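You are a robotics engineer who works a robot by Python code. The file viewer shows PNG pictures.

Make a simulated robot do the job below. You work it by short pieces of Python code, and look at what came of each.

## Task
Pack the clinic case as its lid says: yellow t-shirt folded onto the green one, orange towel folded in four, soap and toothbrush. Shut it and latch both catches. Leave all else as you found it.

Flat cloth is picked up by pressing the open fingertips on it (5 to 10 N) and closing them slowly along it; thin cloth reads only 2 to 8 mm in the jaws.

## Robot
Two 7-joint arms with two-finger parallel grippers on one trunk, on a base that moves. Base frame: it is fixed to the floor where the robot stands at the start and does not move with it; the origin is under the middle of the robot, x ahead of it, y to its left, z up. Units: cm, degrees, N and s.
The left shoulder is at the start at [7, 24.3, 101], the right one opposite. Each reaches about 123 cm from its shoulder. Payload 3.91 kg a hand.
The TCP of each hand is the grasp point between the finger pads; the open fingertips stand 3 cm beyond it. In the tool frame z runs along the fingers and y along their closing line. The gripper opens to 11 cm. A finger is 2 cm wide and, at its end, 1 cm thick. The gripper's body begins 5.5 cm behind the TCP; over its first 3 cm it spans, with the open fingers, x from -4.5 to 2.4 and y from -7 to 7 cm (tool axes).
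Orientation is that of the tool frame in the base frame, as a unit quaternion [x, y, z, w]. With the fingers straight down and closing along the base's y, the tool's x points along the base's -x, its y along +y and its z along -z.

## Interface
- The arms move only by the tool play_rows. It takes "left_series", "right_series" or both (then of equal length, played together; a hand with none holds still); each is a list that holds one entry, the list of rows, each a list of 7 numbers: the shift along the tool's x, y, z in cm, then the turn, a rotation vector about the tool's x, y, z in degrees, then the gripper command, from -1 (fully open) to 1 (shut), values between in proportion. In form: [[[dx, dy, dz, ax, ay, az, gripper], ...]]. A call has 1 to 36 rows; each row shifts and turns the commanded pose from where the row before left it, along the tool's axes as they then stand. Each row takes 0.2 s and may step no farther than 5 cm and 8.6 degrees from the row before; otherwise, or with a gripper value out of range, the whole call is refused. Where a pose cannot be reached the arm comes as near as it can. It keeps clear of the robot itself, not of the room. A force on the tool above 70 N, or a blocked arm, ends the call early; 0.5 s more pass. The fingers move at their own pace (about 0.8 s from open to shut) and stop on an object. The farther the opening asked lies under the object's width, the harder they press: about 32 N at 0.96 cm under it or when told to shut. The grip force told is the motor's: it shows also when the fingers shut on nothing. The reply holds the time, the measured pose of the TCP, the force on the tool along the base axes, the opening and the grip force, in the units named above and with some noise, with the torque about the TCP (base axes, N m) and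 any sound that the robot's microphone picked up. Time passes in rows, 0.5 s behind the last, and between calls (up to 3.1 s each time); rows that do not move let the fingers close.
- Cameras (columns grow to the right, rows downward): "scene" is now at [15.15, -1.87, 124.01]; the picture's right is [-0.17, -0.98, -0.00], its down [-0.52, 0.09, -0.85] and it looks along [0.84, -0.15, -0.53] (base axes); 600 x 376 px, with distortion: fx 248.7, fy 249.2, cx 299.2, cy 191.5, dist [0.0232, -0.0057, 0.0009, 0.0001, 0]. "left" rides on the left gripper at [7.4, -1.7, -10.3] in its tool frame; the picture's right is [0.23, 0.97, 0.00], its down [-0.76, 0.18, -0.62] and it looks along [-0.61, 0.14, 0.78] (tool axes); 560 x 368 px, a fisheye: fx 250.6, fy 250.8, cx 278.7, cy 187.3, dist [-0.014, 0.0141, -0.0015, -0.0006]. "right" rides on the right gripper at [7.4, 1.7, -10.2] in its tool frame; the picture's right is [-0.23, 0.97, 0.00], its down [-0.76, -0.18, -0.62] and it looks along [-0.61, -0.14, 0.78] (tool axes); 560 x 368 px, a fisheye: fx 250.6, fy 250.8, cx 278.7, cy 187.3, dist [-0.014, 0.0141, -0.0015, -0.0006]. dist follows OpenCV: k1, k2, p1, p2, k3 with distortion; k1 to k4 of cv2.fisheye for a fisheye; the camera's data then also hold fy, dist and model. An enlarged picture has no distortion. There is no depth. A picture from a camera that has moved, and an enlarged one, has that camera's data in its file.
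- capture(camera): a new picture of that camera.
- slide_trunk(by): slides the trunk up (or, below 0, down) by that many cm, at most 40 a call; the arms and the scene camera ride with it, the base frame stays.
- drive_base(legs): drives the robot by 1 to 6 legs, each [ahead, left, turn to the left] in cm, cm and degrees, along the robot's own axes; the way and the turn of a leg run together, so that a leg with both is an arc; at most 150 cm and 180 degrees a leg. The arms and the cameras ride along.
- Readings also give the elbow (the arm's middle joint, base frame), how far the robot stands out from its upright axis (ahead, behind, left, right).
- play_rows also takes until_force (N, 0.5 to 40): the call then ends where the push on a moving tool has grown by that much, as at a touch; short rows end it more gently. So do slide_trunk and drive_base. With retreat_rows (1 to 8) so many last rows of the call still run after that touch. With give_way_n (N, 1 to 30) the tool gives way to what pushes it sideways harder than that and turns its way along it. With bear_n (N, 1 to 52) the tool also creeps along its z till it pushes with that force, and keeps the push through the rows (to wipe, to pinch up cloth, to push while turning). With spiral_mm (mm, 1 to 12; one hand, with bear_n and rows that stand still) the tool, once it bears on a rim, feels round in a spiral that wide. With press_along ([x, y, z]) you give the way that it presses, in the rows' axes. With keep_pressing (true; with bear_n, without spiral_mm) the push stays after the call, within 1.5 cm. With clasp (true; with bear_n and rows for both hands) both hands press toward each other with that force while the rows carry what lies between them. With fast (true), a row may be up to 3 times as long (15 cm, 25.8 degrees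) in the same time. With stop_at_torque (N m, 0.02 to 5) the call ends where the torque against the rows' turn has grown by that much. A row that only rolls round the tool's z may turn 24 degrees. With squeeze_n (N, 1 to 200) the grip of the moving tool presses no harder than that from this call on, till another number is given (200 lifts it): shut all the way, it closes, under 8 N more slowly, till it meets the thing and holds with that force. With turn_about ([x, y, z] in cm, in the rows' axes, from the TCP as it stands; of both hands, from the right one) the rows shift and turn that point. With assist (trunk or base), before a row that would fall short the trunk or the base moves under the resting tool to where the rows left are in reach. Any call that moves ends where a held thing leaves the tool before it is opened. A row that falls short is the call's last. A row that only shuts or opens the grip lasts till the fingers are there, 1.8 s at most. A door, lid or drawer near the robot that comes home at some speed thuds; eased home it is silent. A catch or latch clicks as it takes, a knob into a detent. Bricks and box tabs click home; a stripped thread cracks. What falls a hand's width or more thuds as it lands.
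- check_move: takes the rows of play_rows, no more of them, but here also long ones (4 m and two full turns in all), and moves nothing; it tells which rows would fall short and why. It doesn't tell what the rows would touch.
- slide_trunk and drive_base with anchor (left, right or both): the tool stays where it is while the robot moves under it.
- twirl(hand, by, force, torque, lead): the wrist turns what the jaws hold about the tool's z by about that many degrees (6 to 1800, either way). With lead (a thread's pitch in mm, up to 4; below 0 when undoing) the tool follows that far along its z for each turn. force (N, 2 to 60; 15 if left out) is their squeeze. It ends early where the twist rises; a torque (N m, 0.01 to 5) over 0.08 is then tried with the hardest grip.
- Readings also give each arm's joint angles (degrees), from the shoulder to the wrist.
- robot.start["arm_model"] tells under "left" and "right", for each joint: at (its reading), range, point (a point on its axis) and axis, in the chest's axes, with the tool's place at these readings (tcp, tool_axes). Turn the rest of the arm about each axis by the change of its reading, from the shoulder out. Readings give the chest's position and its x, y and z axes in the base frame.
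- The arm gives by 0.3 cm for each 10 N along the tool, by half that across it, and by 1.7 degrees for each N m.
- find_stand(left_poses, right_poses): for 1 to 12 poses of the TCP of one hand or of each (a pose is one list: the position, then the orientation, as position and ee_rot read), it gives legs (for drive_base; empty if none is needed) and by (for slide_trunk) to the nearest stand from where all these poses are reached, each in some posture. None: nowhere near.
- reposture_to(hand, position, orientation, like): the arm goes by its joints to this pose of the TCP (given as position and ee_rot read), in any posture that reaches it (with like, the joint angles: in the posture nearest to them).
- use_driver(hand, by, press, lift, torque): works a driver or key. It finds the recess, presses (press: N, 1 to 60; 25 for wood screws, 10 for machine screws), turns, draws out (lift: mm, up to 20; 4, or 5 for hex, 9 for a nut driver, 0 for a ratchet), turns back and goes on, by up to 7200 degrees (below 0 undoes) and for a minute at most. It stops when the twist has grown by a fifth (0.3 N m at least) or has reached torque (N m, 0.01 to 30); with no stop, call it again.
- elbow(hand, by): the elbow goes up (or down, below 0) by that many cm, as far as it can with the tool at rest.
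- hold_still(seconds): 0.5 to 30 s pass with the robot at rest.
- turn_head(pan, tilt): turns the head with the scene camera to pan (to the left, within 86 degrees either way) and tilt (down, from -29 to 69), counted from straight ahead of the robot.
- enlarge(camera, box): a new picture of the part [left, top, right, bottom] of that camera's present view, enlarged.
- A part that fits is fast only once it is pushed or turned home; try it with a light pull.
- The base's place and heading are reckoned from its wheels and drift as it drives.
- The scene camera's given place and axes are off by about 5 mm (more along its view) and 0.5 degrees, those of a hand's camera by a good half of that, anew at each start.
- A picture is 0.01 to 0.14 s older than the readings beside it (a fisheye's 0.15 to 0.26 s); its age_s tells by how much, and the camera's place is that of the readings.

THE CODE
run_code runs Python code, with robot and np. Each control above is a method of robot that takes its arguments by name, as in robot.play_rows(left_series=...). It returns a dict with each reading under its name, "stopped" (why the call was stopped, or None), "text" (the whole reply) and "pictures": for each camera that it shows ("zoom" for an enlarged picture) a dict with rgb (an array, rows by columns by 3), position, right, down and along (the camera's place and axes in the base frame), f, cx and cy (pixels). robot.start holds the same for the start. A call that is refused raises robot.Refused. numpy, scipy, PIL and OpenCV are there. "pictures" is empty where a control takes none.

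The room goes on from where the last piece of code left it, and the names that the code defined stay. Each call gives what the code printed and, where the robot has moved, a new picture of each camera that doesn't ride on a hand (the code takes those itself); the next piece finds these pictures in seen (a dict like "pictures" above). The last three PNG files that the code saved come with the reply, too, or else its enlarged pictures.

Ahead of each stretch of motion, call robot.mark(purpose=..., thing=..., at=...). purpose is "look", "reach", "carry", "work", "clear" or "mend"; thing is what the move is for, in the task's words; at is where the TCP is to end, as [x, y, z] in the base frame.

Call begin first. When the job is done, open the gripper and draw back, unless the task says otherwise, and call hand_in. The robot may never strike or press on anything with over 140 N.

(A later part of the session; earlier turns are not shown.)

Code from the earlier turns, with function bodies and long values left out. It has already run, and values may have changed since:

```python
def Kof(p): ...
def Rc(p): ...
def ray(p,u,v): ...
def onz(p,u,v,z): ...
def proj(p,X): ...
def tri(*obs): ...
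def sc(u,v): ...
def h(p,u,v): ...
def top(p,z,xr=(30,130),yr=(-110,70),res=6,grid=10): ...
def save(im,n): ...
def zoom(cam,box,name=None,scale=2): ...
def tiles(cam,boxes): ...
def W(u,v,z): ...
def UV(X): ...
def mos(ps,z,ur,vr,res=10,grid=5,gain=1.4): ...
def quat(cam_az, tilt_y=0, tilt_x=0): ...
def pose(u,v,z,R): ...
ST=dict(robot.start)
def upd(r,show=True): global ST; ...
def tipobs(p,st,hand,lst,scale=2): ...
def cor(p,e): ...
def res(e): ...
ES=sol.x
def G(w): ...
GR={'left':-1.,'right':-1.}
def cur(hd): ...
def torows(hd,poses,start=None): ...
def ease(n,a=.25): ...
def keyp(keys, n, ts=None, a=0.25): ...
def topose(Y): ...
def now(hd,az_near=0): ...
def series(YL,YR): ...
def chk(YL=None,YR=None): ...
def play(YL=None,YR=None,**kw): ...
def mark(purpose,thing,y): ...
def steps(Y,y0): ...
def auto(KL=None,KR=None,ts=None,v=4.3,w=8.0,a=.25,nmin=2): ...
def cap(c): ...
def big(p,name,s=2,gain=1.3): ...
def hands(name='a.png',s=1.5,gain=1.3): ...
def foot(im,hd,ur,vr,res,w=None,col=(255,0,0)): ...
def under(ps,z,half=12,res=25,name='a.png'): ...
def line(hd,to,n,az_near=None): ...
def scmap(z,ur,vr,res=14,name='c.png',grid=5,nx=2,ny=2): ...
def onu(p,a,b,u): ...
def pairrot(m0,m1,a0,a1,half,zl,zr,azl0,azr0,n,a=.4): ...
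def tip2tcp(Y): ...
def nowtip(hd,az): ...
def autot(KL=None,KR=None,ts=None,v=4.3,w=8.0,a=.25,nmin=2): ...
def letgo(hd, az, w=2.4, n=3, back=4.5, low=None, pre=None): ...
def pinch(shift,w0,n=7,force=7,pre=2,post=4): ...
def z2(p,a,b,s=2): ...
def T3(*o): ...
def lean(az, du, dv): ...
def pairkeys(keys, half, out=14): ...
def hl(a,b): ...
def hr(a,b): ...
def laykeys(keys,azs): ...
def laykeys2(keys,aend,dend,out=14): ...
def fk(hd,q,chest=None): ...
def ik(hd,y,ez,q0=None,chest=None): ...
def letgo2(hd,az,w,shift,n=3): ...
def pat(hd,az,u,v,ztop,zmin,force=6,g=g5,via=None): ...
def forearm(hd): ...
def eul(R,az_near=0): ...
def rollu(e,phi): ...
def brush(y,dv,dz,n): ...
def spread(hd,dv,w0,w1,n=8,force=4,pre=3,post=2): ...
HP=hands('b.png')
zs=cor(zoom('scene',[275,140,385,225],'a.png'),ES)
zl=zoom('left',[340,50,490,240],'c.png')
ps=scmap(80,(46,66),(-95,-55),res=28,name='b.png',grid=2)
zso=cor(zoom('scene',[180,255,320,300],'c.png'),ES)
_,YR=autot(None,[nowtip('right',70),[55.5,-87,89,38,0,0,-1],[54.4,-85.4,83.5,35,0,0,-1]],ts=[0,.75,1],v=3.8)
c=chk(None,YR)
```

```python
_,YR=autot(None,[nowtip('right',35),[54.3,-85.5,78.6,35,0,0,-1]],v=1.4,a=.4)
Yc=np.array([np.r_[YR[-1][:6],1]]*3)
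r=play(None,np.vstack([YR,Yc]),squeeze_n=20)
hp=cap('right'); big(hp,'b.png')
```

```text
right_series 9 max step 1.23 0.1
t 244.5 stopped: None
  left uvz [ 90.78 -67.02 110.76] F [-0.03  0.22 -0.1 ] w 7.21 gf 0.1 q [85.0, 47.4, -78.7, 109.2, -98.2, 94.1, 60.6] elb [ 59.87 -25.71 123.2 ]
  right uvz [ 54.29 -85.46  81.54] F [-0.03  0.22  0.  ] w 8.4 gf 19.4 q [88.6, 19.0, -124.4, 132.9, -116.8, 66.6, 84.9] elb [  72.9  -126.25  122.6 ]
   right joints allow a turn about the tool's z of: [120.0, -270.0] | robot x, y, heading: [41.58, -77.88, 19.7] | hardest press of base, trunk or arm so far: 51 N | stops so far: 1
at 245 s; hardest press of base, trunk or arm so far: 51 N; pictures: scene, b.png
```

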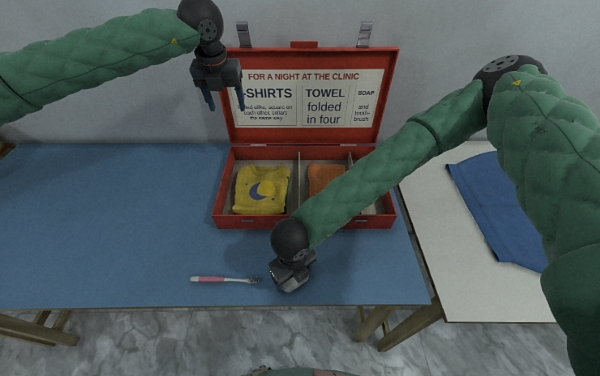

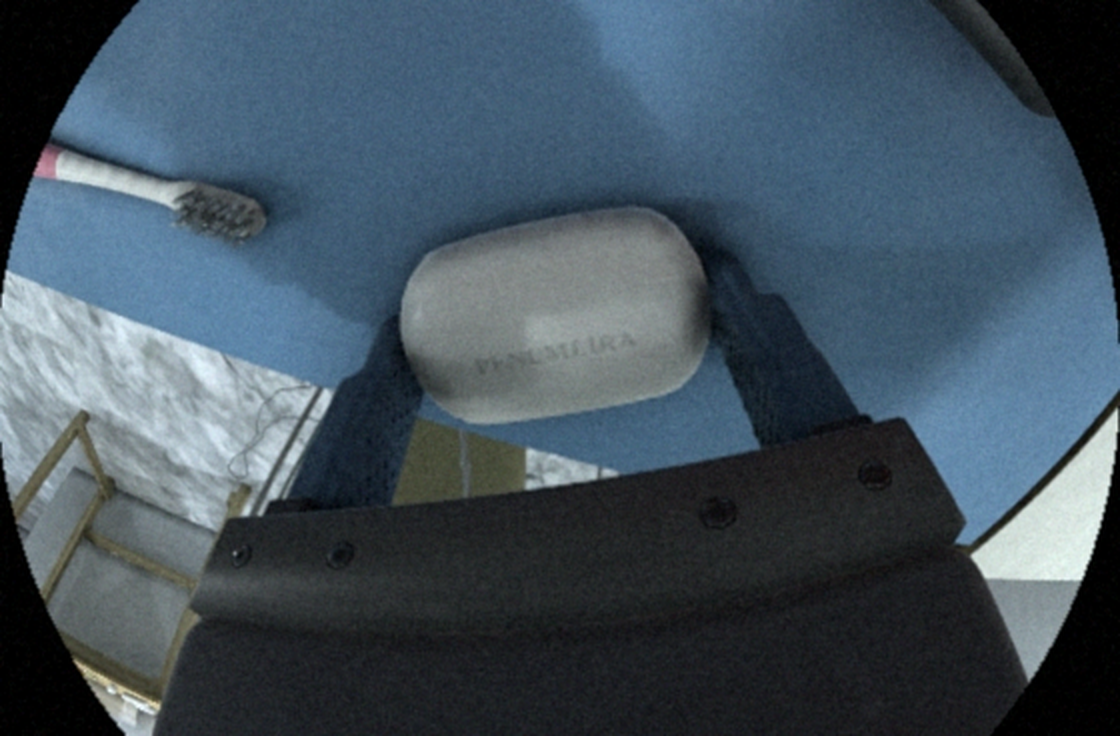

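```python
_,YR=autot(None,[nowtip('right',35),[55,-86.3,85,37,0,0,1],[63,-96,91,56,0,0,1],[76,-109,91,85,0,0,1],[78.6,-111.3,87,90,0,0,1]],ts=[0,.17,.45,.82,1],v=3.6)
c=chk(None,YR)
if 'every row' in c['text']:
    mark('carry','soap',[78.6,-111.3,82])
    r=play(None,YR)
    hp=cap('right'); big(hp,'b.png')
    ims=[foot(mos(hp,z,(68,92),(-123,-99),res=22),'right',(68,92),(-123,-99),22) for z in (85.5,83,88)]
    save(np.hstack(ims),'a.png')
    _=scmap(85.5,(66,106),(-122,-98),res=18,name='c.png')
```

```text
right_series 21 max step 3.55 5.48
every row is in reach
right_series 21 max step 3.55 5.48
t 249.8 stopped: None
  left uvz [ 90.79 -67.17 110.78] F [ 0.19 -0.07  0.1 ] w 7.21 gf 0.2 q [84.6, 47.5, -78.5, 109.2, -98.5, 94.0, 60.5] elb [ 59.77 -25.68 123.3 ]
  right uvz [  78.55 -111.35   89.93] F [-0.03 -0.09 -1.1 ] w 8.4 gf 18.1 q [100.6, 51.2, -123.1, 119.3, -96.8, 64.9, -21.8] elb [  57.   -151.73  130.91]
   right joints allow a turn about the tool's z of: [190.0, -150.0] | robot x, y, heading: [41.58, -77.88, 19.7] | hardest press of base, trunk or arm so far: 51 N | stops so far: 1
at 250 s; hardest press of base, trunk or arm so far: 51 N; pictures: scene, b.png, a.png, c.png
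```

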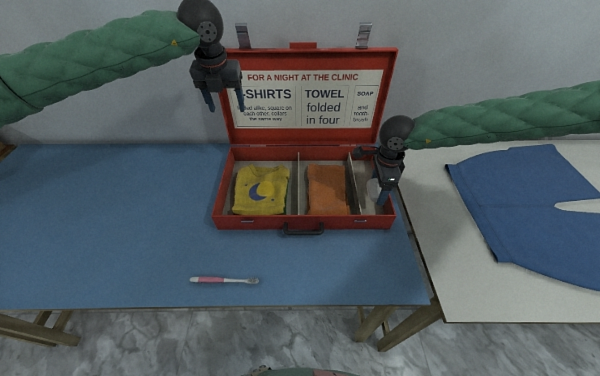

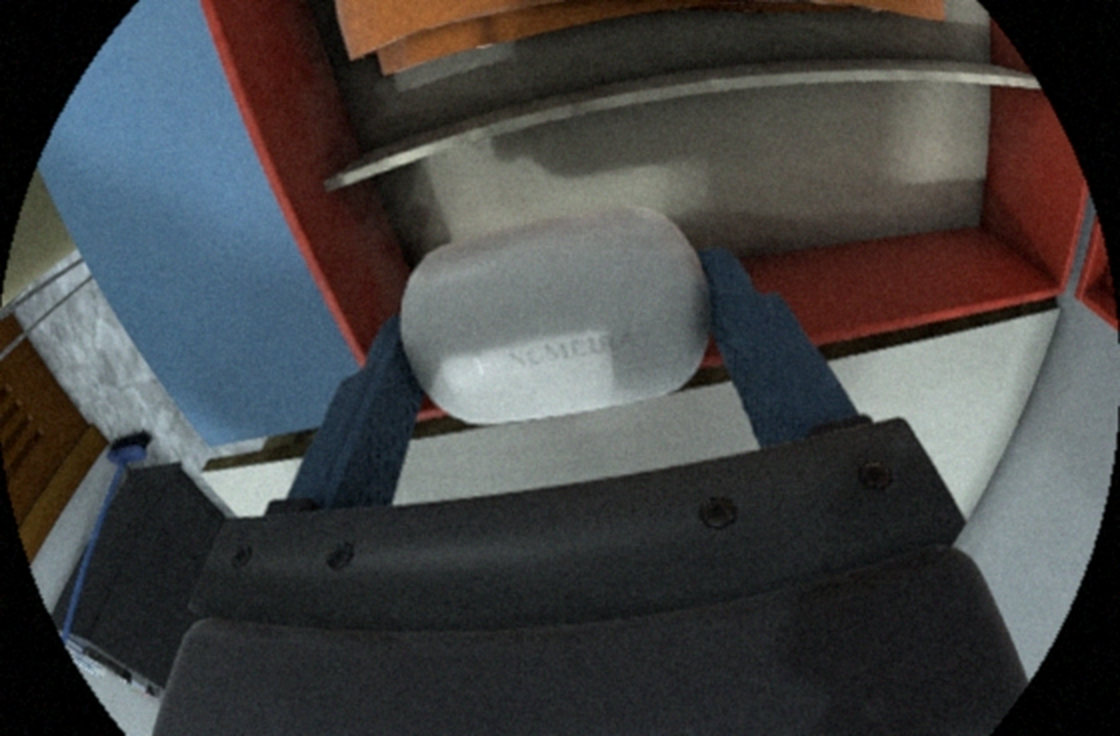

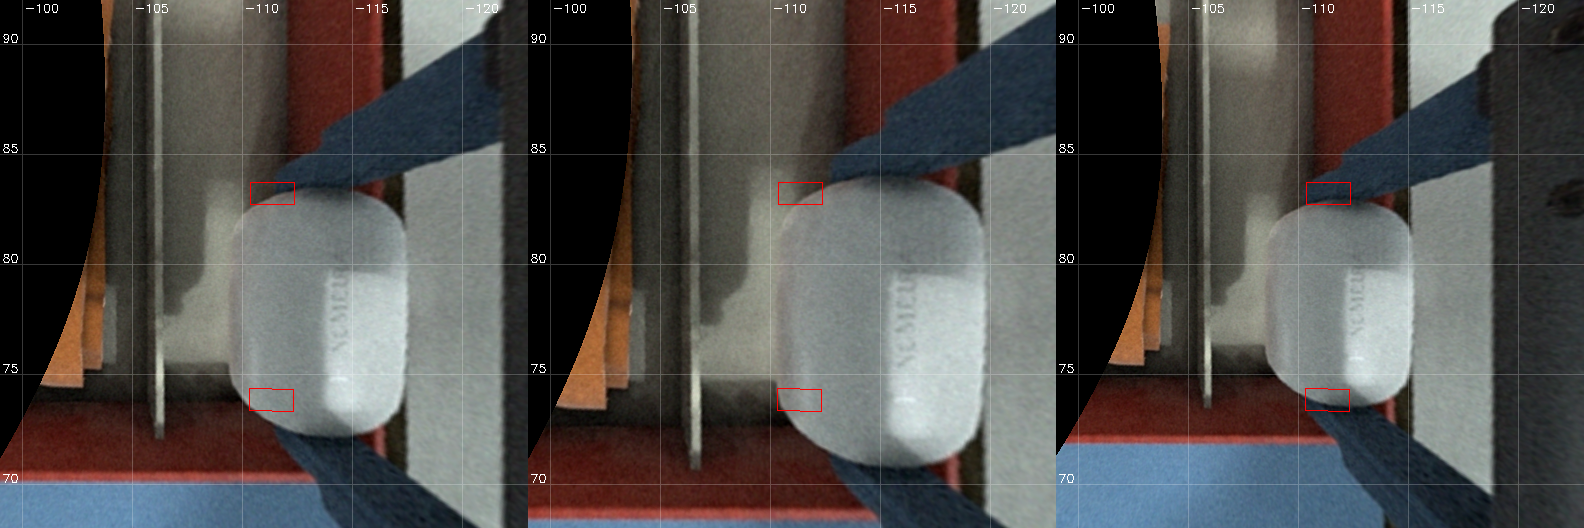

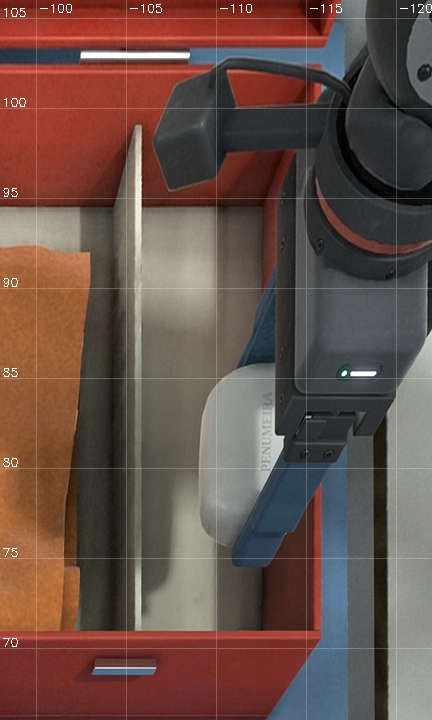

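```python
_,YR=autot(None,[nowtip('right',90),[78.6,-111.3,80.0,90,0,0,1]],v=1.5,a=.35)
r=play(None,YR)
r=upd(robot.play_rows(right_series=[[[0,0,.3,0,0,0,1]]*5],until_force=2.5))
print(np.array(nowtip('right',90)))
hp=cap('right'); big(hp,'b.png')
```

```text
right_series 7 max step 1.41 0.08
t 251.5 stopped: None
  left uvz [ 90.78 -67.17 110.78] F [ 0.06 -0.13  0.1 ] w 7.21 gf 0.1 q [84.6, 47.6, -78.5, 109.3, -98.5, 93.9, 60.5] elb [ 59.77 -25.68 123.3 ]
  right uvz [  78.54 -111.35   83.01] F [ 0.03  0.09 -1.  ] w 8.4 gf 18.4 q [95.2, 49.2, -124.8, 116.3, -102.2, 60.5, -20.7] elb [  58.56 -150.58  127.6 ]
   right joints allow a turn about the tool's z of: [190.0, -150.0] | robot x, y, heading: [41.58, -77.88, 19.7] | hardest press of base, trunk or arm so far: 51 N | stops so far: 1
t 253.1 stopped: stopped in row 5 (right hand): the force on the tool changed by as much as was asked; the commanded pose now lies on the row's line, as far along as the tool got
  left uvz [ 90.8  -67.17 110.76] F [0.  0.  0.3] w 7.21 gf 0.0 q [84.6, 47.6, -78.5, 109.2, -98.5, 93.9, 60.5] elb [ 59.77 -25.68 123.3 ]
  right uvz [  78.6  -111.38   82.03] F [ 0.09 -0.03 -1.2 ] w 8.4 gf 19.0 q [94.3, 49.0, -124.8, 115.7, -102.9, 60.0, -20.6] elb [  58.76 -150.33  127.  ]
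   right joints allow a turn about the tool's z of: [200.0, -150.0] | robot x, y, heading: [41.58, -77.88, 19.7] | hardest press of base, trunk or arm so far: 51 N | stops so far: 1 | stopped in row 5 (right hand): the force on the tool changed by as much as was asked; the commanded pose now lies on the row's line, as far along as the tool got
[  78.61 -111.37   79.03   90.1     0.13   -0.19    1.  ]
at 253 s; hardest press of base, trunk or arm so far: 51 N; pictures: scene, b.png
```

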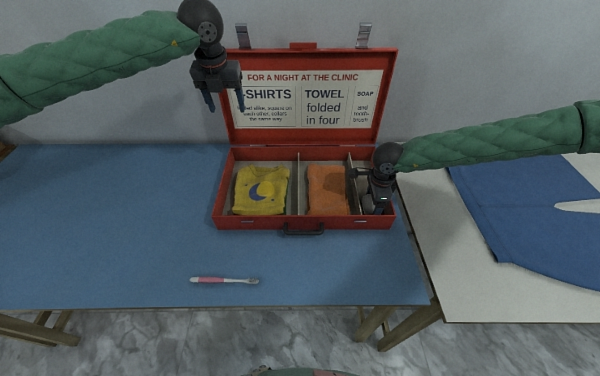

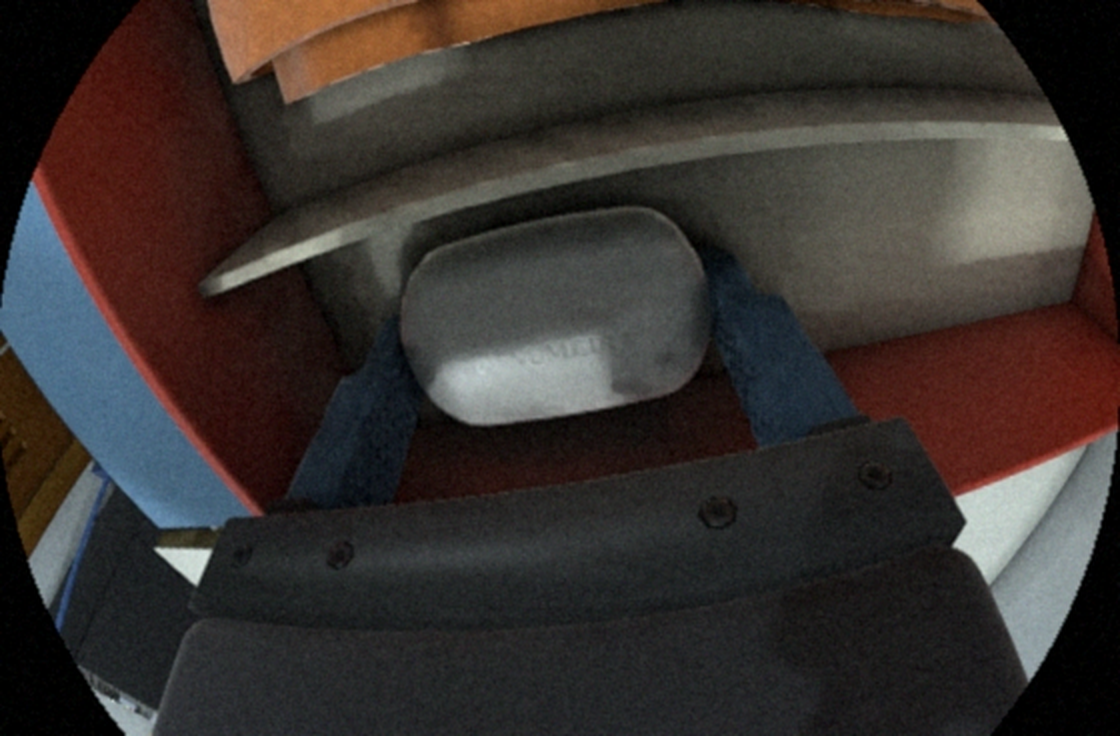

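```python
y=np.array(now('right',90)); go=G(9.7); gb=G(3.6)
O=np.array([np.r_[y[:6],go]]*2)
_,U=autot(None,[np.r_[nowtip('right',90)[:6],go],[78.6,-111.3,87.5,90,0,0,go],[72,-101,93,90,0,0,G(8)],[56.5,-70,89,88,0,0,gb],[54.2,-64.8,82,88,0,0,gb]],ts=[0,.17,.37,.84,1],v=4.5,a=.2)
YR=np.vstack([O,U]); c=chk(None,YR)
if 'every row' in c['text']:
    mark('reach','toothbrush',[54.2,-64.8,81.2])
    r=play(None,YR)
    hp=cap('right'); big(hp,'b.png'); under([('right',hp)],78.8,half=12,res=30)
    _=scmap(80,(66,106),(-122,-84),res=18,name='c.png')
```

```text
right_series 25 max step 4.39 0.33
every row is in reach
right_series 25 max step 4.39 0.33
t 259.3 stopped: None
  left uvz [ 90.78 -67.01 110.76] F [ 0.   0.  -0.1] w 7.21 gf 0.0 q [85.0, 47.3, -78.8, 109.2, -98.3, 94.1, 60.8] elb [ 59.93 -25.84 123.31]
  right uvz [ 54.17 -64.77  84.94] F [ 0.22  0.03 -0.3 ] w 3.56 gf 0.0 q [88.5, -2.0, -114.5, 117.2, -103.6, 69.4, 34.4] elb [  74.68 -106.32  123.  ]
   right joints allow a turn about the tool's z of: [160.0, -200.0] | robot x, y, heading: [41.58, -77.87, 19.7] | hardest press of base, trunk or arm so far: 51 N | stops so far: 1
at 259 s; hardest press of base, trunk or arm so far: 51 N; pictures: scene, b.png, a.png, c.png
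```

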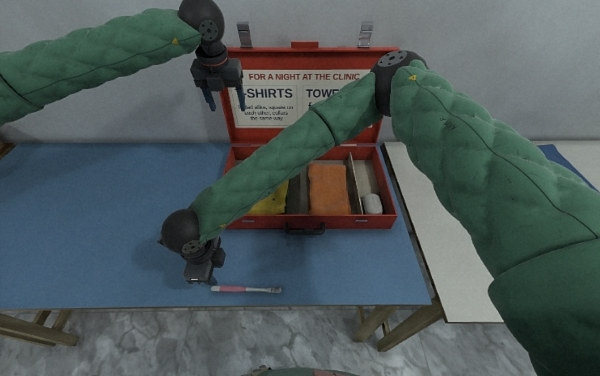

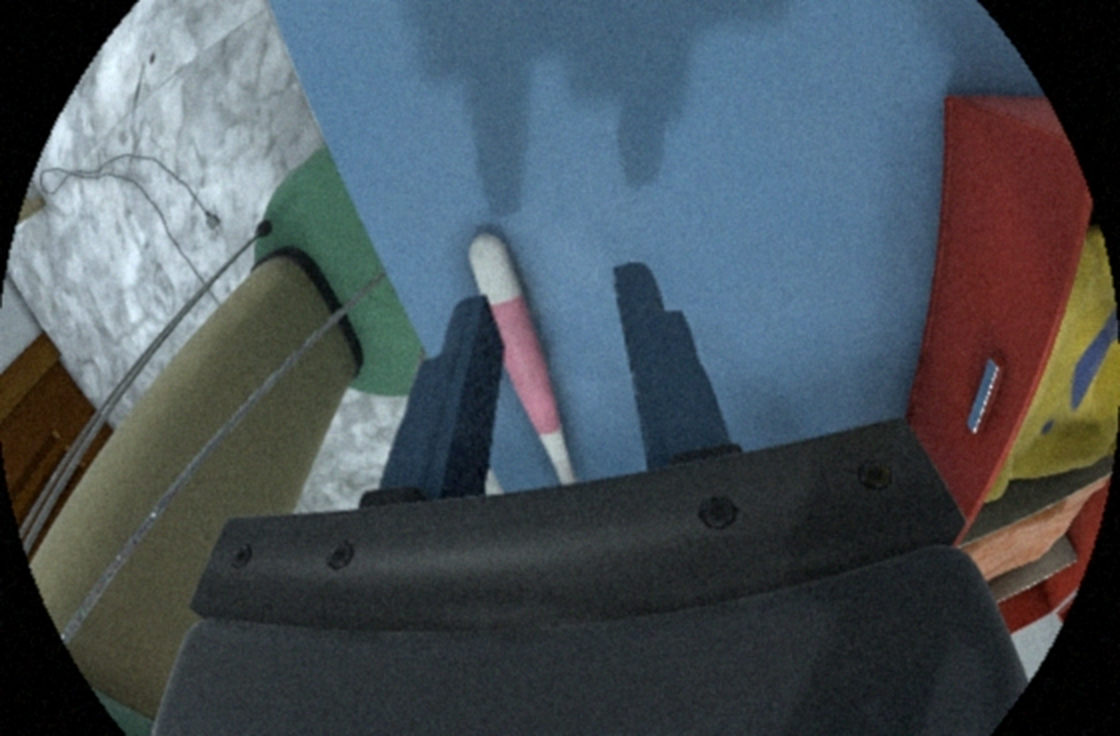

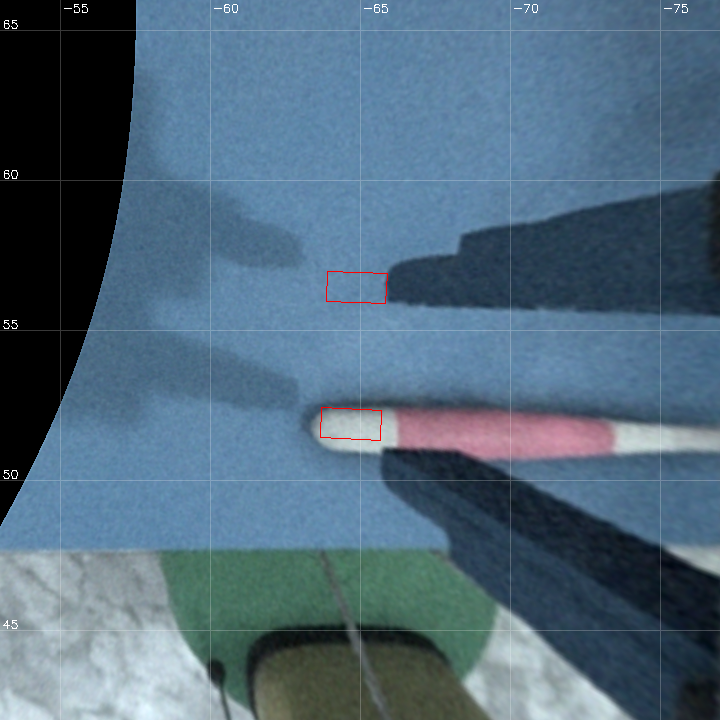

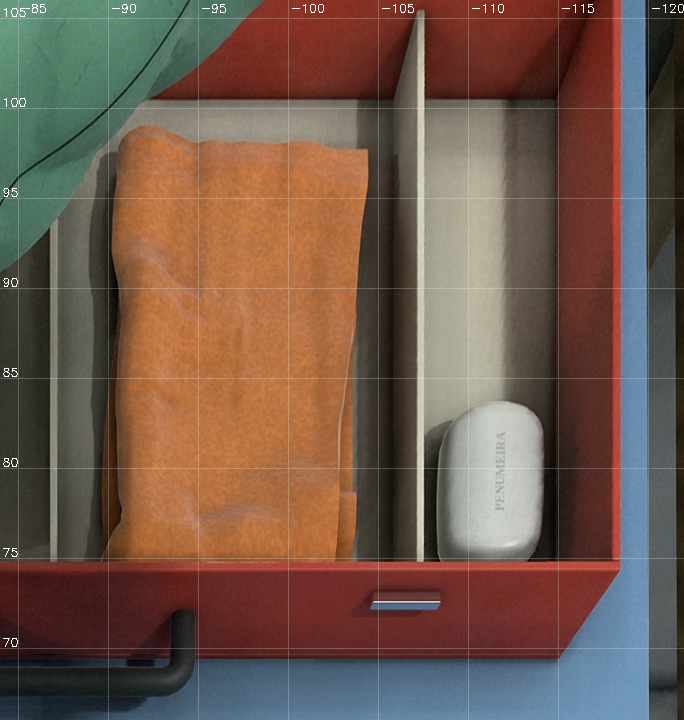

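```python
ps=scmap(78.7,(44,62),(-90,-55),res=30,name='a.png',grid=2)
hp2=cap('right')
save(np.vstack([mos(ps,78.7,(44,62),(-90,-55),res=30,grid=2),mos(hp2,78.7,(44,62),(-90,-55),res=30,grid=2)]),'a.png')
big(cap('scene'),'b.png')
print(r['text'])
```

```text
time_s: 259.3
left_position: [107.82, -33.28, 110.76]
left_ee_rot: [0.983, 0.169, 0.069, -0.01]
left_ft_force: [0.0, 0.0, -0.1]
left_torque: [0.01, 0.01, 0.01]
left_gripper_width: 7.21
left_gripper_force: 0.0
left_joint angles: [85.0, 47.3, -78.8, 109.2, -98.3, 94.1, 60.8]
left_elbow: [65.1, -4.6, 123.31]
right_position: [72.52, -43.25, 84.94]
right_ee_rot: [0.594, 0.804, -0.002, 0.001]
right_ft_force: [0.2, 0.1, -0.3]
right_torque: [-0.03, 0.04, -0.01]
right_gripper_width: 3.56
right_gripper_force: 0.0
right_joint angles: [88.5, -2.0, -114.5, 117.2, -103.6, 69.4, 34.4]
right_elbow: [105.6, -75.7, 123.0]
right joints allow a turn about the tool's z of: [160.0, -200.0]
trunk travel left (down, up): [-70.8, 23.2]
robot x, y, heading: [41.58, -77.87, 19.7]
stands out: [85.0, 27.0, 71.0, 31.0]
chest position: [42.9, -77.11, 125.96]
chest axes: [[0.9432, 0.3319, -0.0098], [-0.332, 0.9433, -0.0037], [0.008, 0.0067, 0.9999]]
head pan, tilt: [0.0, 49.9]
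hardest press of base, trunk or arm so far: 51 N
stops so far: 1
at 259 s; hardest press of base, trunk or arm so far: 51 N; pictures: a.png, b.png
```

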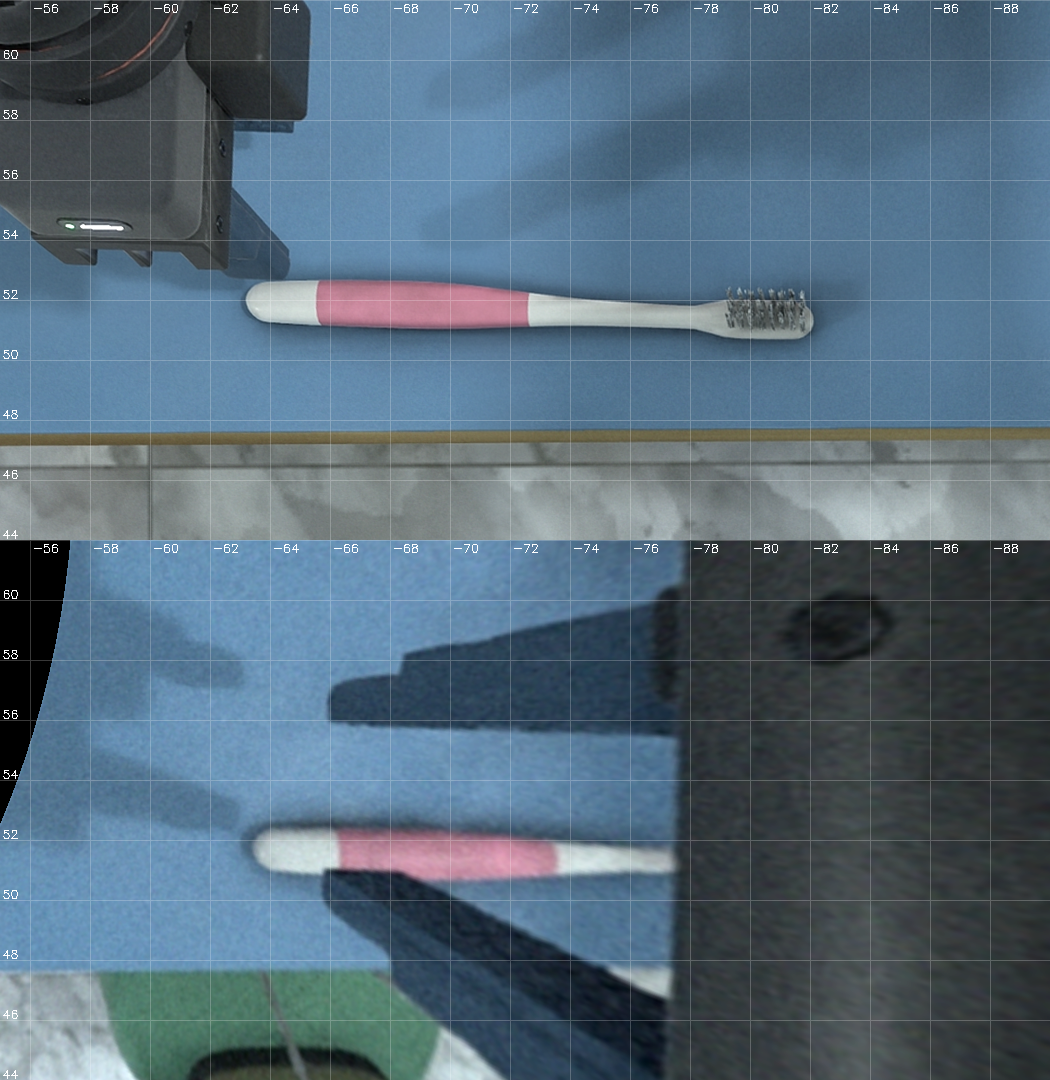

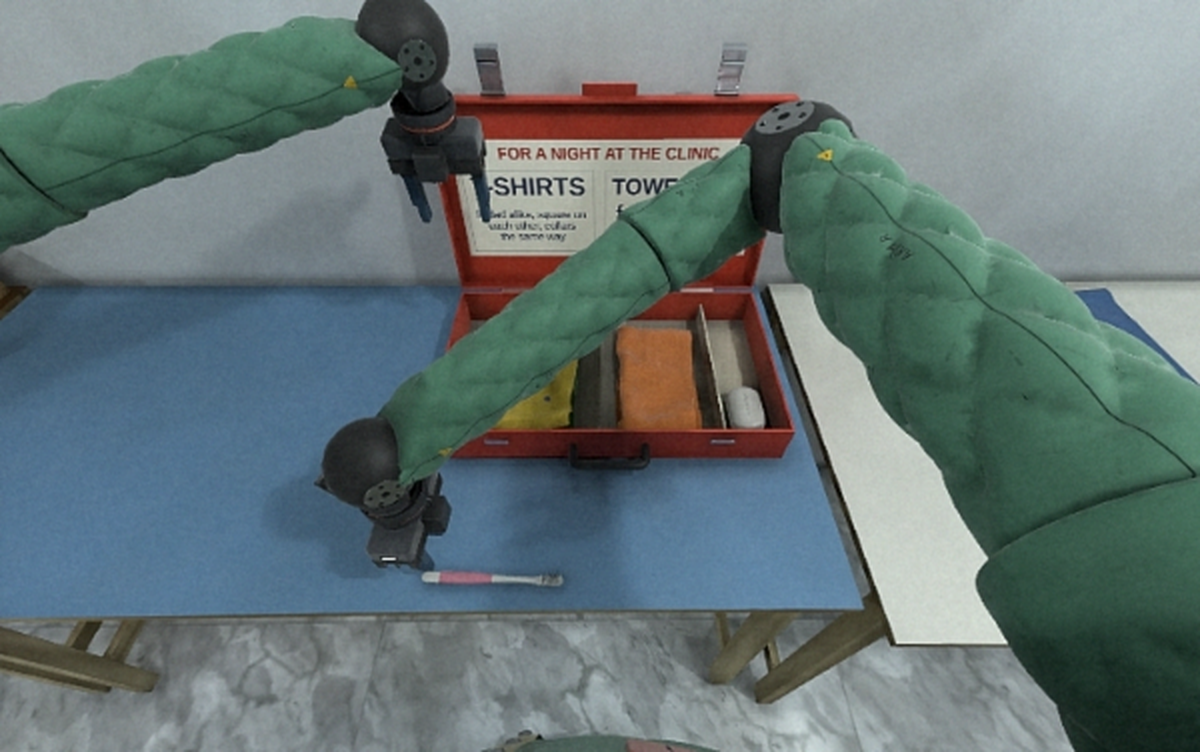

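```python
mark('reach','toothbrush',[51.6,-70.9,81.25])
_,YR=autot(None,[nowtip('right',88),[51.9,-70.2,81.3,88,0,0,gb],[51.6,-70.9,80,88,0,0,gb],[51.6,-70.9,78.3,88,0,0,gb]],ts=[0,.55,.78,1],v=1.8,a=.3)
r=play(None,YR)
hp=cap('right'); big(hp,'b.png'); under([('right',hp)],78.8,half=12,res=30)
```

```text
right_series 9 max step 1.75 0.11
t 261.4 stopped: None
  left uvz [ 90.78 -67.02 110.76] F [ 0.19  0.25 -0.1 ] w 7.21 gf 0.1 q [84.8, 47.3, -78.9, 109.2, -98.5, 93.9, 60.7] elb [ 59.96 -25.74 123.5 ]
  right uvz [ 51.65 -70.88  81.29] F [ 0.35  0.09 -0.2 ] w 3.56 gf 0.0 q [86.2, 2.0, -119.5, 122.8, -110.9, 68.0, 37.9] elb [  74.82 -110.18  120.9 ]
   right joints allow a turn about the tool's z of: [160.0, -220.0] | robot x, y, heading: [41.58, -77.88, 19.7] | hardest press of base, trunk or arm so far: 51 N | stops so far: 1
at 261 s; hardest press of base, trunk or arm so far: 51 N; pictures: scene, b.png, a.png
```

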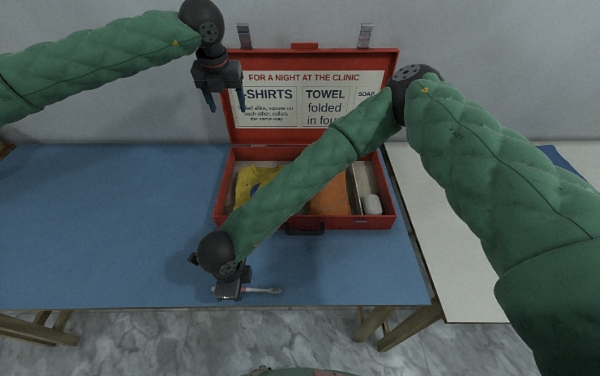

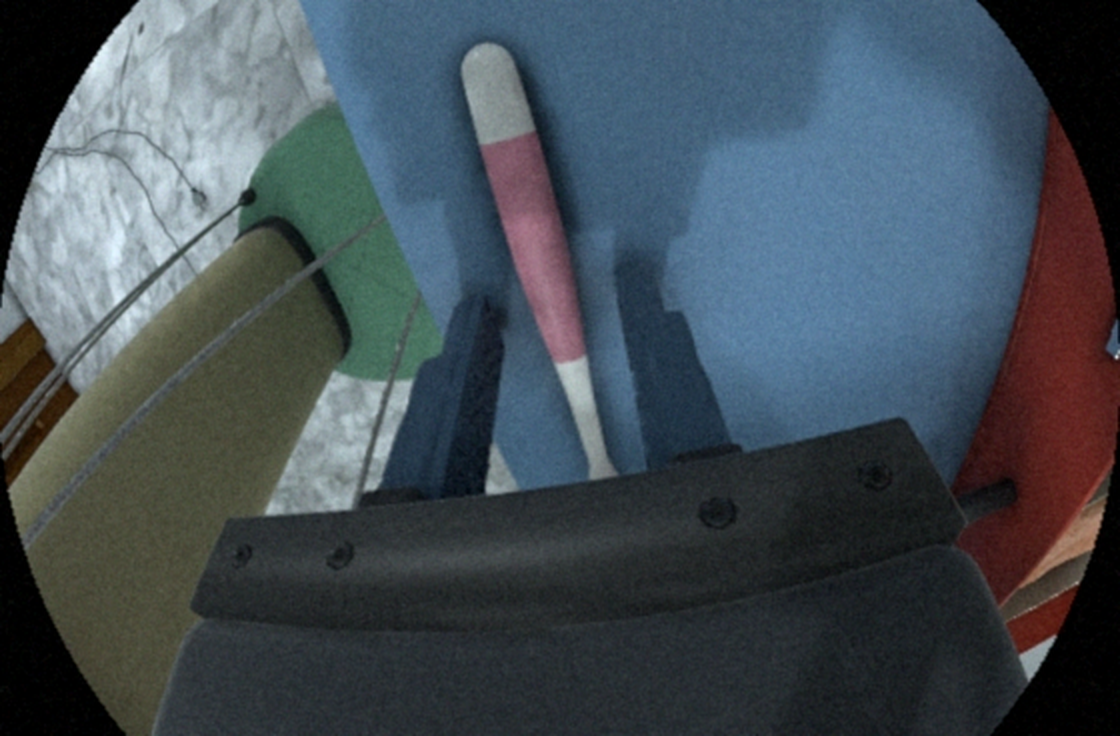

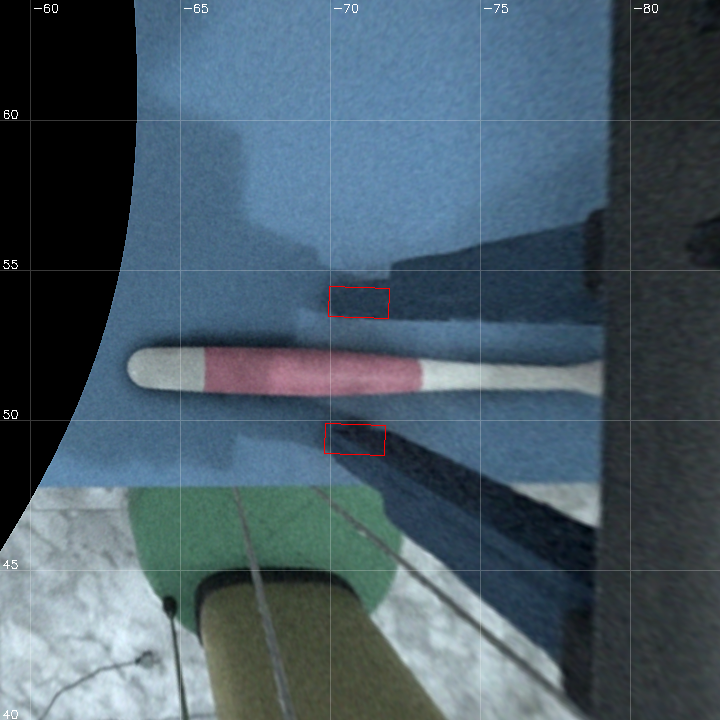

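```python
y=np.array(now('right',88))
r=play(None,np.array([np.r_[y[:6],1]]*2),squeeze_n=15)
if 1.0<ST['right_gripper_width']<1.9:
    _,YR=autot(None,[nowtip('right',88),[52.3,-71.5,85,86,0,0,1],[64,-84,92,60,0,0,1],[88,-106,92,2,0,0,1],[93.3,-110.3,87,-12,0,0,1]],ts=[0,.12,.38,.85,1],v=4.3,a=.2)
    c=chk(None,YR)
    if 'every row' in c['text']:
        mark('carry','toothbrush',[93.5,-110.4,81.8])
        r=play(None,YR)
        hp=cap('right'); big(hp,'b.png')
        ims=[foot(mos(hp,z,(76,106),(-121,-101),res=24),'right',(76,106),(-121,-101),24) for z in (87.4,83,79.5)]
        save(np.hstack(ims),'a.png')
```

```text
right_series 2 max step 0.0 0.0
t 263.4 stopped: None
  left uvz [ 90.78 -67.02 110.76] F [0.16 0.16 0.  ] w 7.21 gf 0.0 q [84.8, 47.3, -78.9, 109.2, -98.5, 93.9, 60.7] elb [ 59.96 -25.74 123.5 ]
  right uvz [ 51.67 -70.91  81.33] F [ 0.19 -0.07 -0.1 ] w 1.32 gf 13.1 q [86.1, 2.1, -119.5, 122.9, -111.2, 67.9, 37.9] elb [  74.75 -110.37  120.9 ]
   right joints allow a turn about the tool's z of: [160.0, -220.0] | robot x, y, heading: [41.58, -77.88, 19.7] | hardest press of base, trunk or arm so far: 51 N | stops so far: 1
right_series 25 max step 4.12 6.35
every row is in reach
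right_series 25 max step 4.12 6.35
t 269.2 stopped: None
  left uvz [ 90.78 -67.13 110.78] F [-0.09  0.03  0.3 ] w 7.21 gf 0.1 q [84.7, 47.6, -78.6, 109.4, -98.4, 93.9, 60.6] elb [ 59.71 -25.55 123.4 ]
  right uvz [  93.18 -110.37   90.11] F [ 0.09 -0.03 -0.2 ] w 1.32 gf 13.5 q [95.1, 43.5, -114.8, 99.4, -90.5, 67.9, 67.7] elb [  62.49 -146.34  128.4 ]
   right joints allow a turn about the tool's z of: [100.0, -230.0] | robot x, y, heading: [41.58, -77.88, 19.7] | hardest press of base, trunk or arm so far: 51 N | stops so far: 1
at 269 s; hardest press of base, trunk or arm so far: 51 N; pictures: scene, b.png, a.png
```

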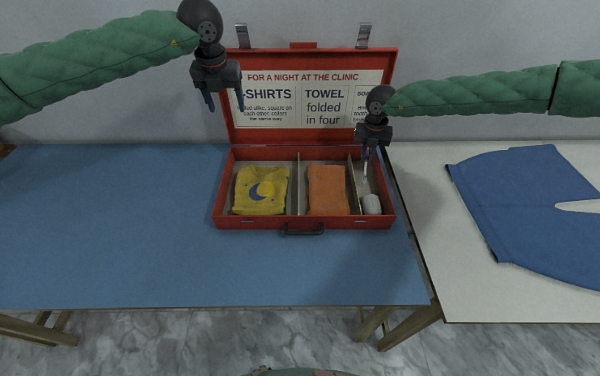

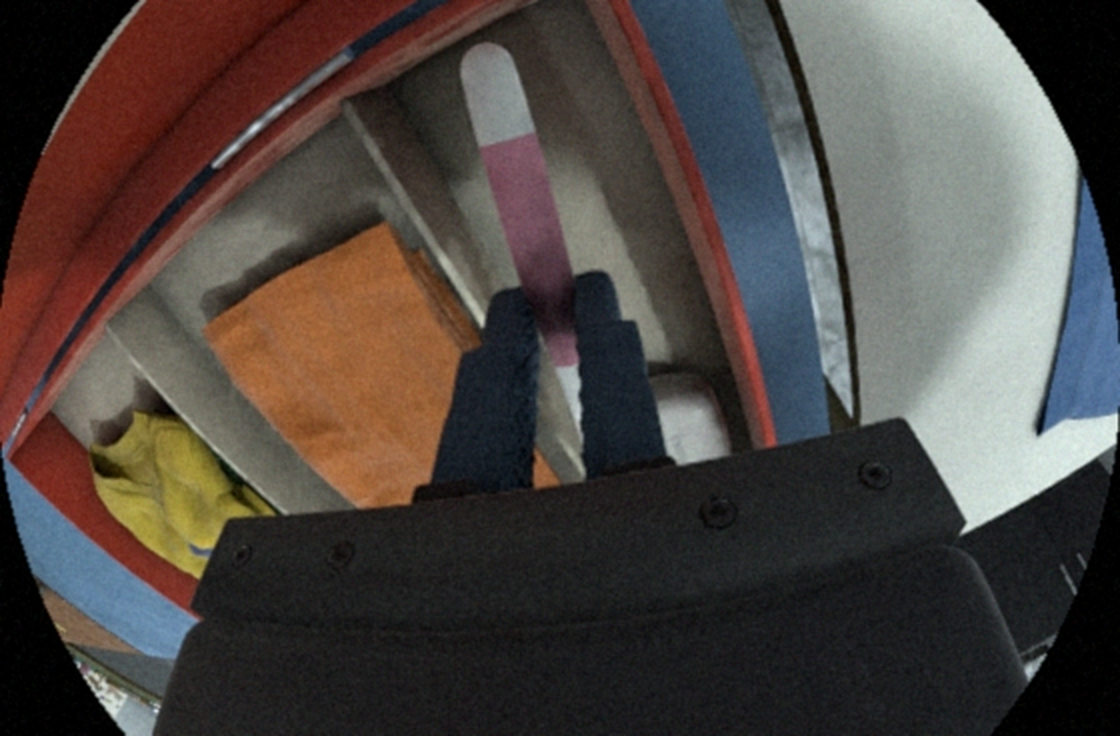

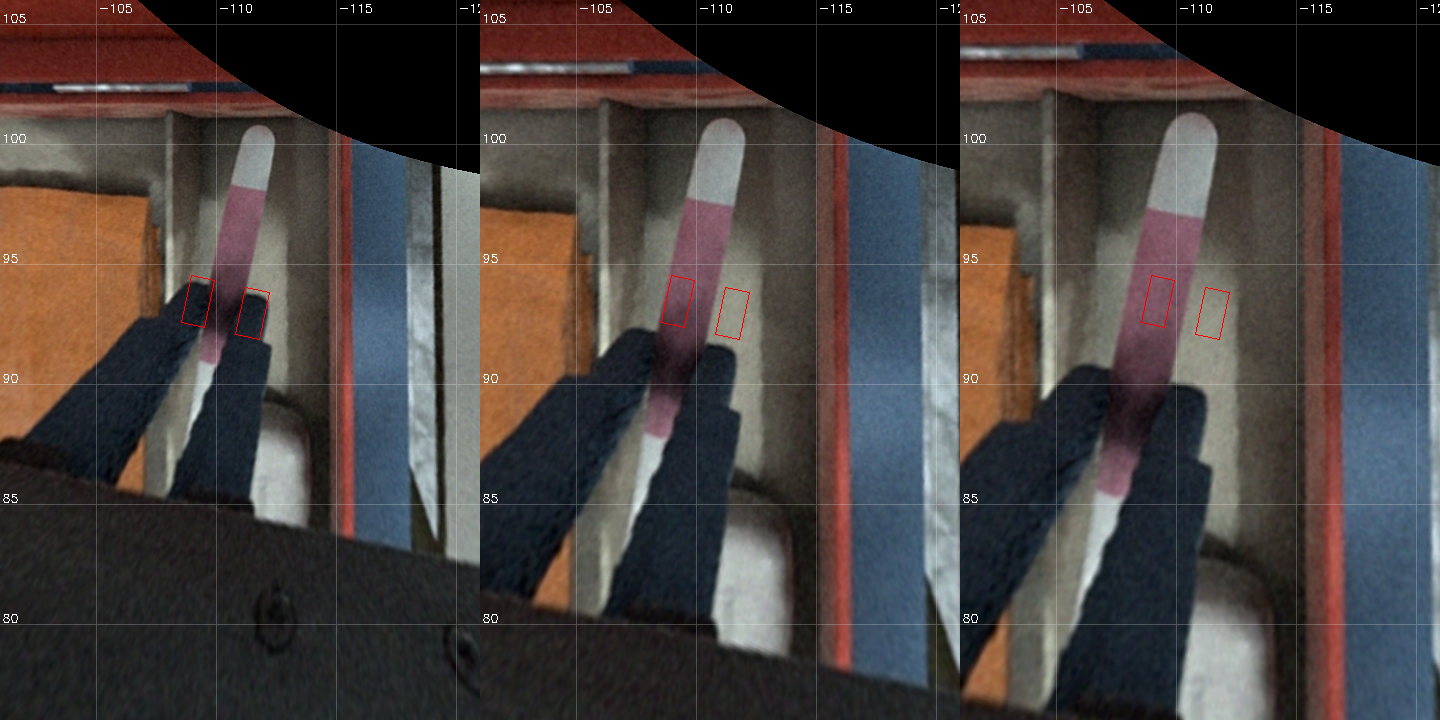

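```python
_,YR=autot(None,[nowtip('right',-12),[93.45,-110.35,79.7,-12,0,0,1]],v=1.5,a=.35)
r=play(None,YR)
r=upd(robot.play_rows(right_series=[[[0,0,.25,0,0,0,1]]*5],until_force=2))
print(np.array(nowtip('right',0)))
hp=cap('right'); big(hp,'b.png')
zs=cor(zoom('scene',[335,150,405,225],'a.png'),ES)
```

```text
right_series 8 max step 1.32 0.05
t 271.1 stopped: None
  left uvz [ 90.79 -67.13 110.77] F [0.   0.32 0.2 ] w 7.21 gf 0.0 q [84.7, 47.6, -78.6, 109.4, -98.4, 93.9, 60.6] elb [ 59.71 -25.55 123.4 ]
  right uvz [  93.4  -110.32   82.73] F [ 0.22  0.03 -0.2 ] w 1.32 gf 13.2 q [90.4, 41.4, -116.6, 95.9, -93.5, 63.3, 67.7] elb [  63.65 -144.84  124.9 ]
   right joints allow a turn about the tool's z of: [100.0, -230.0] | robot x, y, heading: [41.58, -77.88, 19.7] | hardest press of base, trunk or arm so far: 51 N | stops so far: 1
t 272.8 stopped: stopped in row 5 (right hand): the force on the tool changed by as much as was asked; the commanded pose now lies on the row's line, as far along as the tool got
  left uvz [ 90.8  -67.12 110.76] F [-0.03  0.22  0.3 ] w 7.21 gf 0.1 q [84.7, 47.6, -78.6, 109.4, -98.4, 93.9, 60.6] elb [ 59.71 -25.55 123.4 ]
  right uvz [  93.44 -110.22   81.74] F [ 0.25 -0.19 -0.3 ] w 1.32 gf 12.6 q [89.6, 41.1, -116.6, 95.4, -93.9, 62.9, 67.7] elb [  63.84 -144.59  124.3 ]
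   right joints allow a turn about the tool's z of: [100.0, -230.0] | robot x, y, heading: [41.58, -77.88, 19.7] | hardest press of base, trunk or arm so far: 51 N | stops so far: 1 | stopped in row 5 (right hand): the force on the tool changed by as much as was asked; the commanded pose now lies on the row's line, as far along as the tool got
[  93.45 -110.23   78.74  -12.17    0.23   -0.01    1.  ]
at 273 s; hardest press of base, trunk or arm so far: 51 N; pictures: scene, b.png, a.png
```

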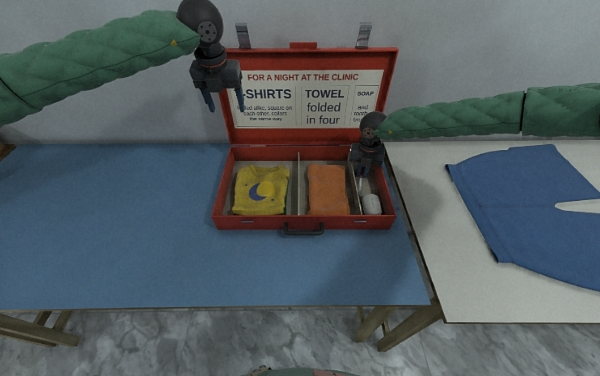

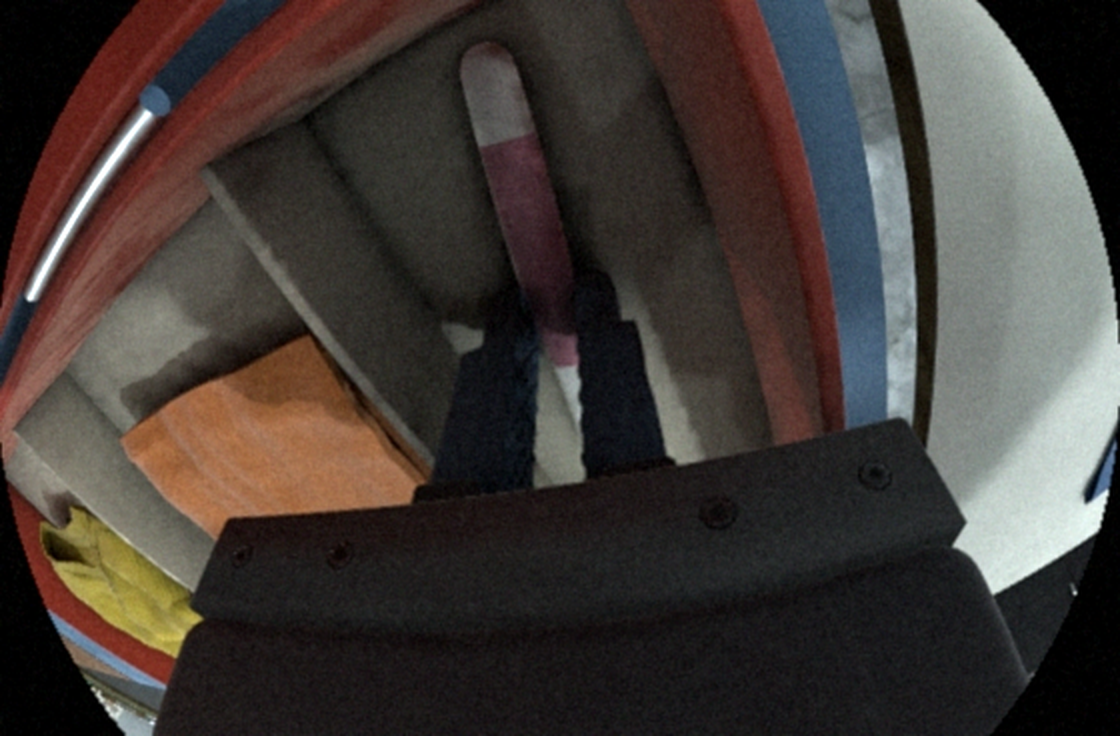

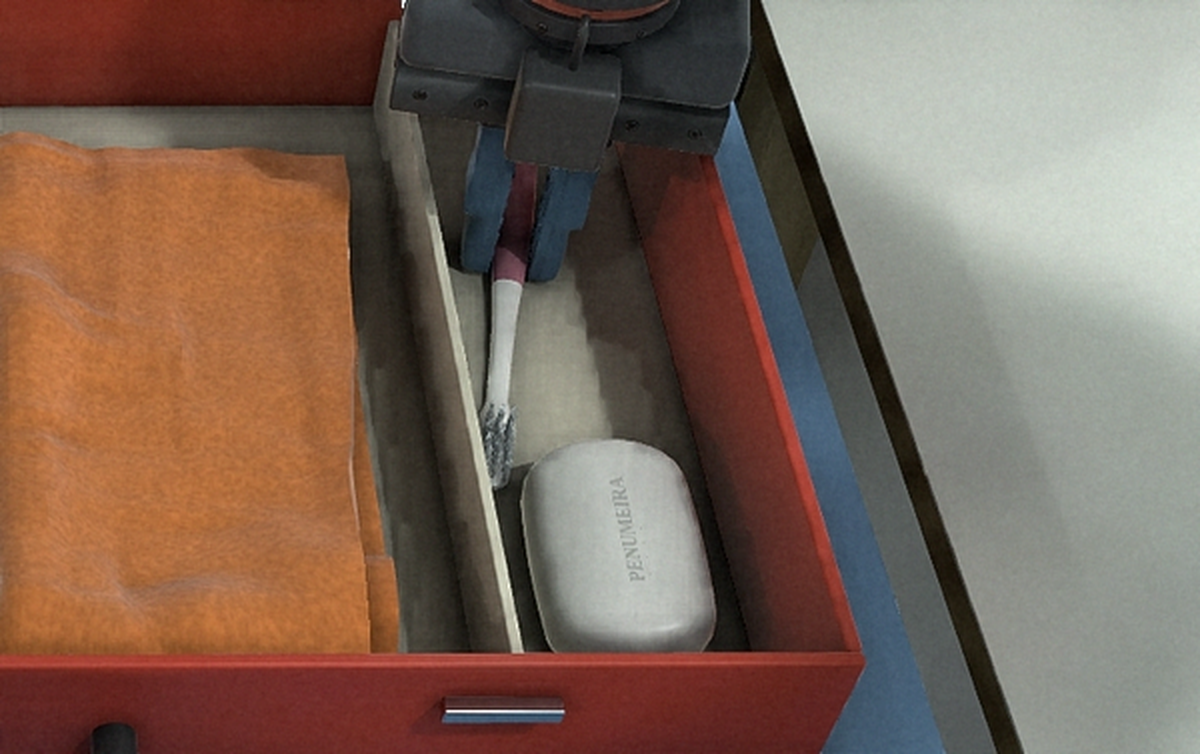

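```python
y=np.array(now('right',-12)); go=G(2.9)
O=np.array([np.r_[y[:6],go]]*2); l0=np.array(now('left',0))
UL,UR=autot([nowtip('left',0),[90,-65,108]+lean(0,-8,0)+[GR['left']],[82,-55,107]+lean(-10,-4,0)+[GR['left']],[70,-45,104]+lean(-30,0,0)+[1]],
            [np.r_[nowtip('right',-12)[:6],go],[93.2,-110.3,87,-12,0,0,go],[88,-112,101,10,0,0,go],[86,-116,118,55,0,0,go]],ts=[0,.22,.58,1],v=4.3,a=.2)
YL=np.vstack([[l0]*2,UL]); YR=np.vstack([O,UR]); c=chk(YL,YR)
if 'every row' in c['text']:
    mark('clear','toothbrush',YR[-1])
    r=play(YL,YR)
    zc=cor(zoom('scene',[210,135,405,240],'a.png'),ES)
    zt=cor(zoom('scene',[228,15,380,75],'b.png'),ES)
    HP=hands('c.png')
```

```text
left_series 20 max step 2.78 3.5
right_series 20 max step 2.92 7.78
every row is in reach
left_series 20 max step 2.78 3.5
right_series 20 max step 2.92 7.78
t 278.2 stopped: None
  left uvz [ 69.99 -44.94 106.93] F [0. 0. 0.] w 0.0 gf 25.4 q [78.6, 80.5, -77.5, 129.0, -90.9, 92.1, 18.0] elb [ 33.02 -10.39 124.6 ]
  right uvz [  86.13 -116.15  121.01] F [ 0.22  0.03 -0.2 ] w 2.92 gf 0.1 q [113.7, 55.3, -104.2, 109.8, -76.0, 90.5, -2.2] elb [  52.19 -153.97  139.  ]
   left joints allow a turn about the tool's z of: [190.0, -150.0] | right joints allow a turn about the tool's z of: [180.0, -170.0] | robot x, y, heading: [41.58, -77.88, 19.7] | hardest press of base, trunk or arm so far: 51 N | stops so far: 1
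at 278 s; hardest press of base, trunk or arm so far: 51 N; pictures: scene, a.png, b.png, c.png
```

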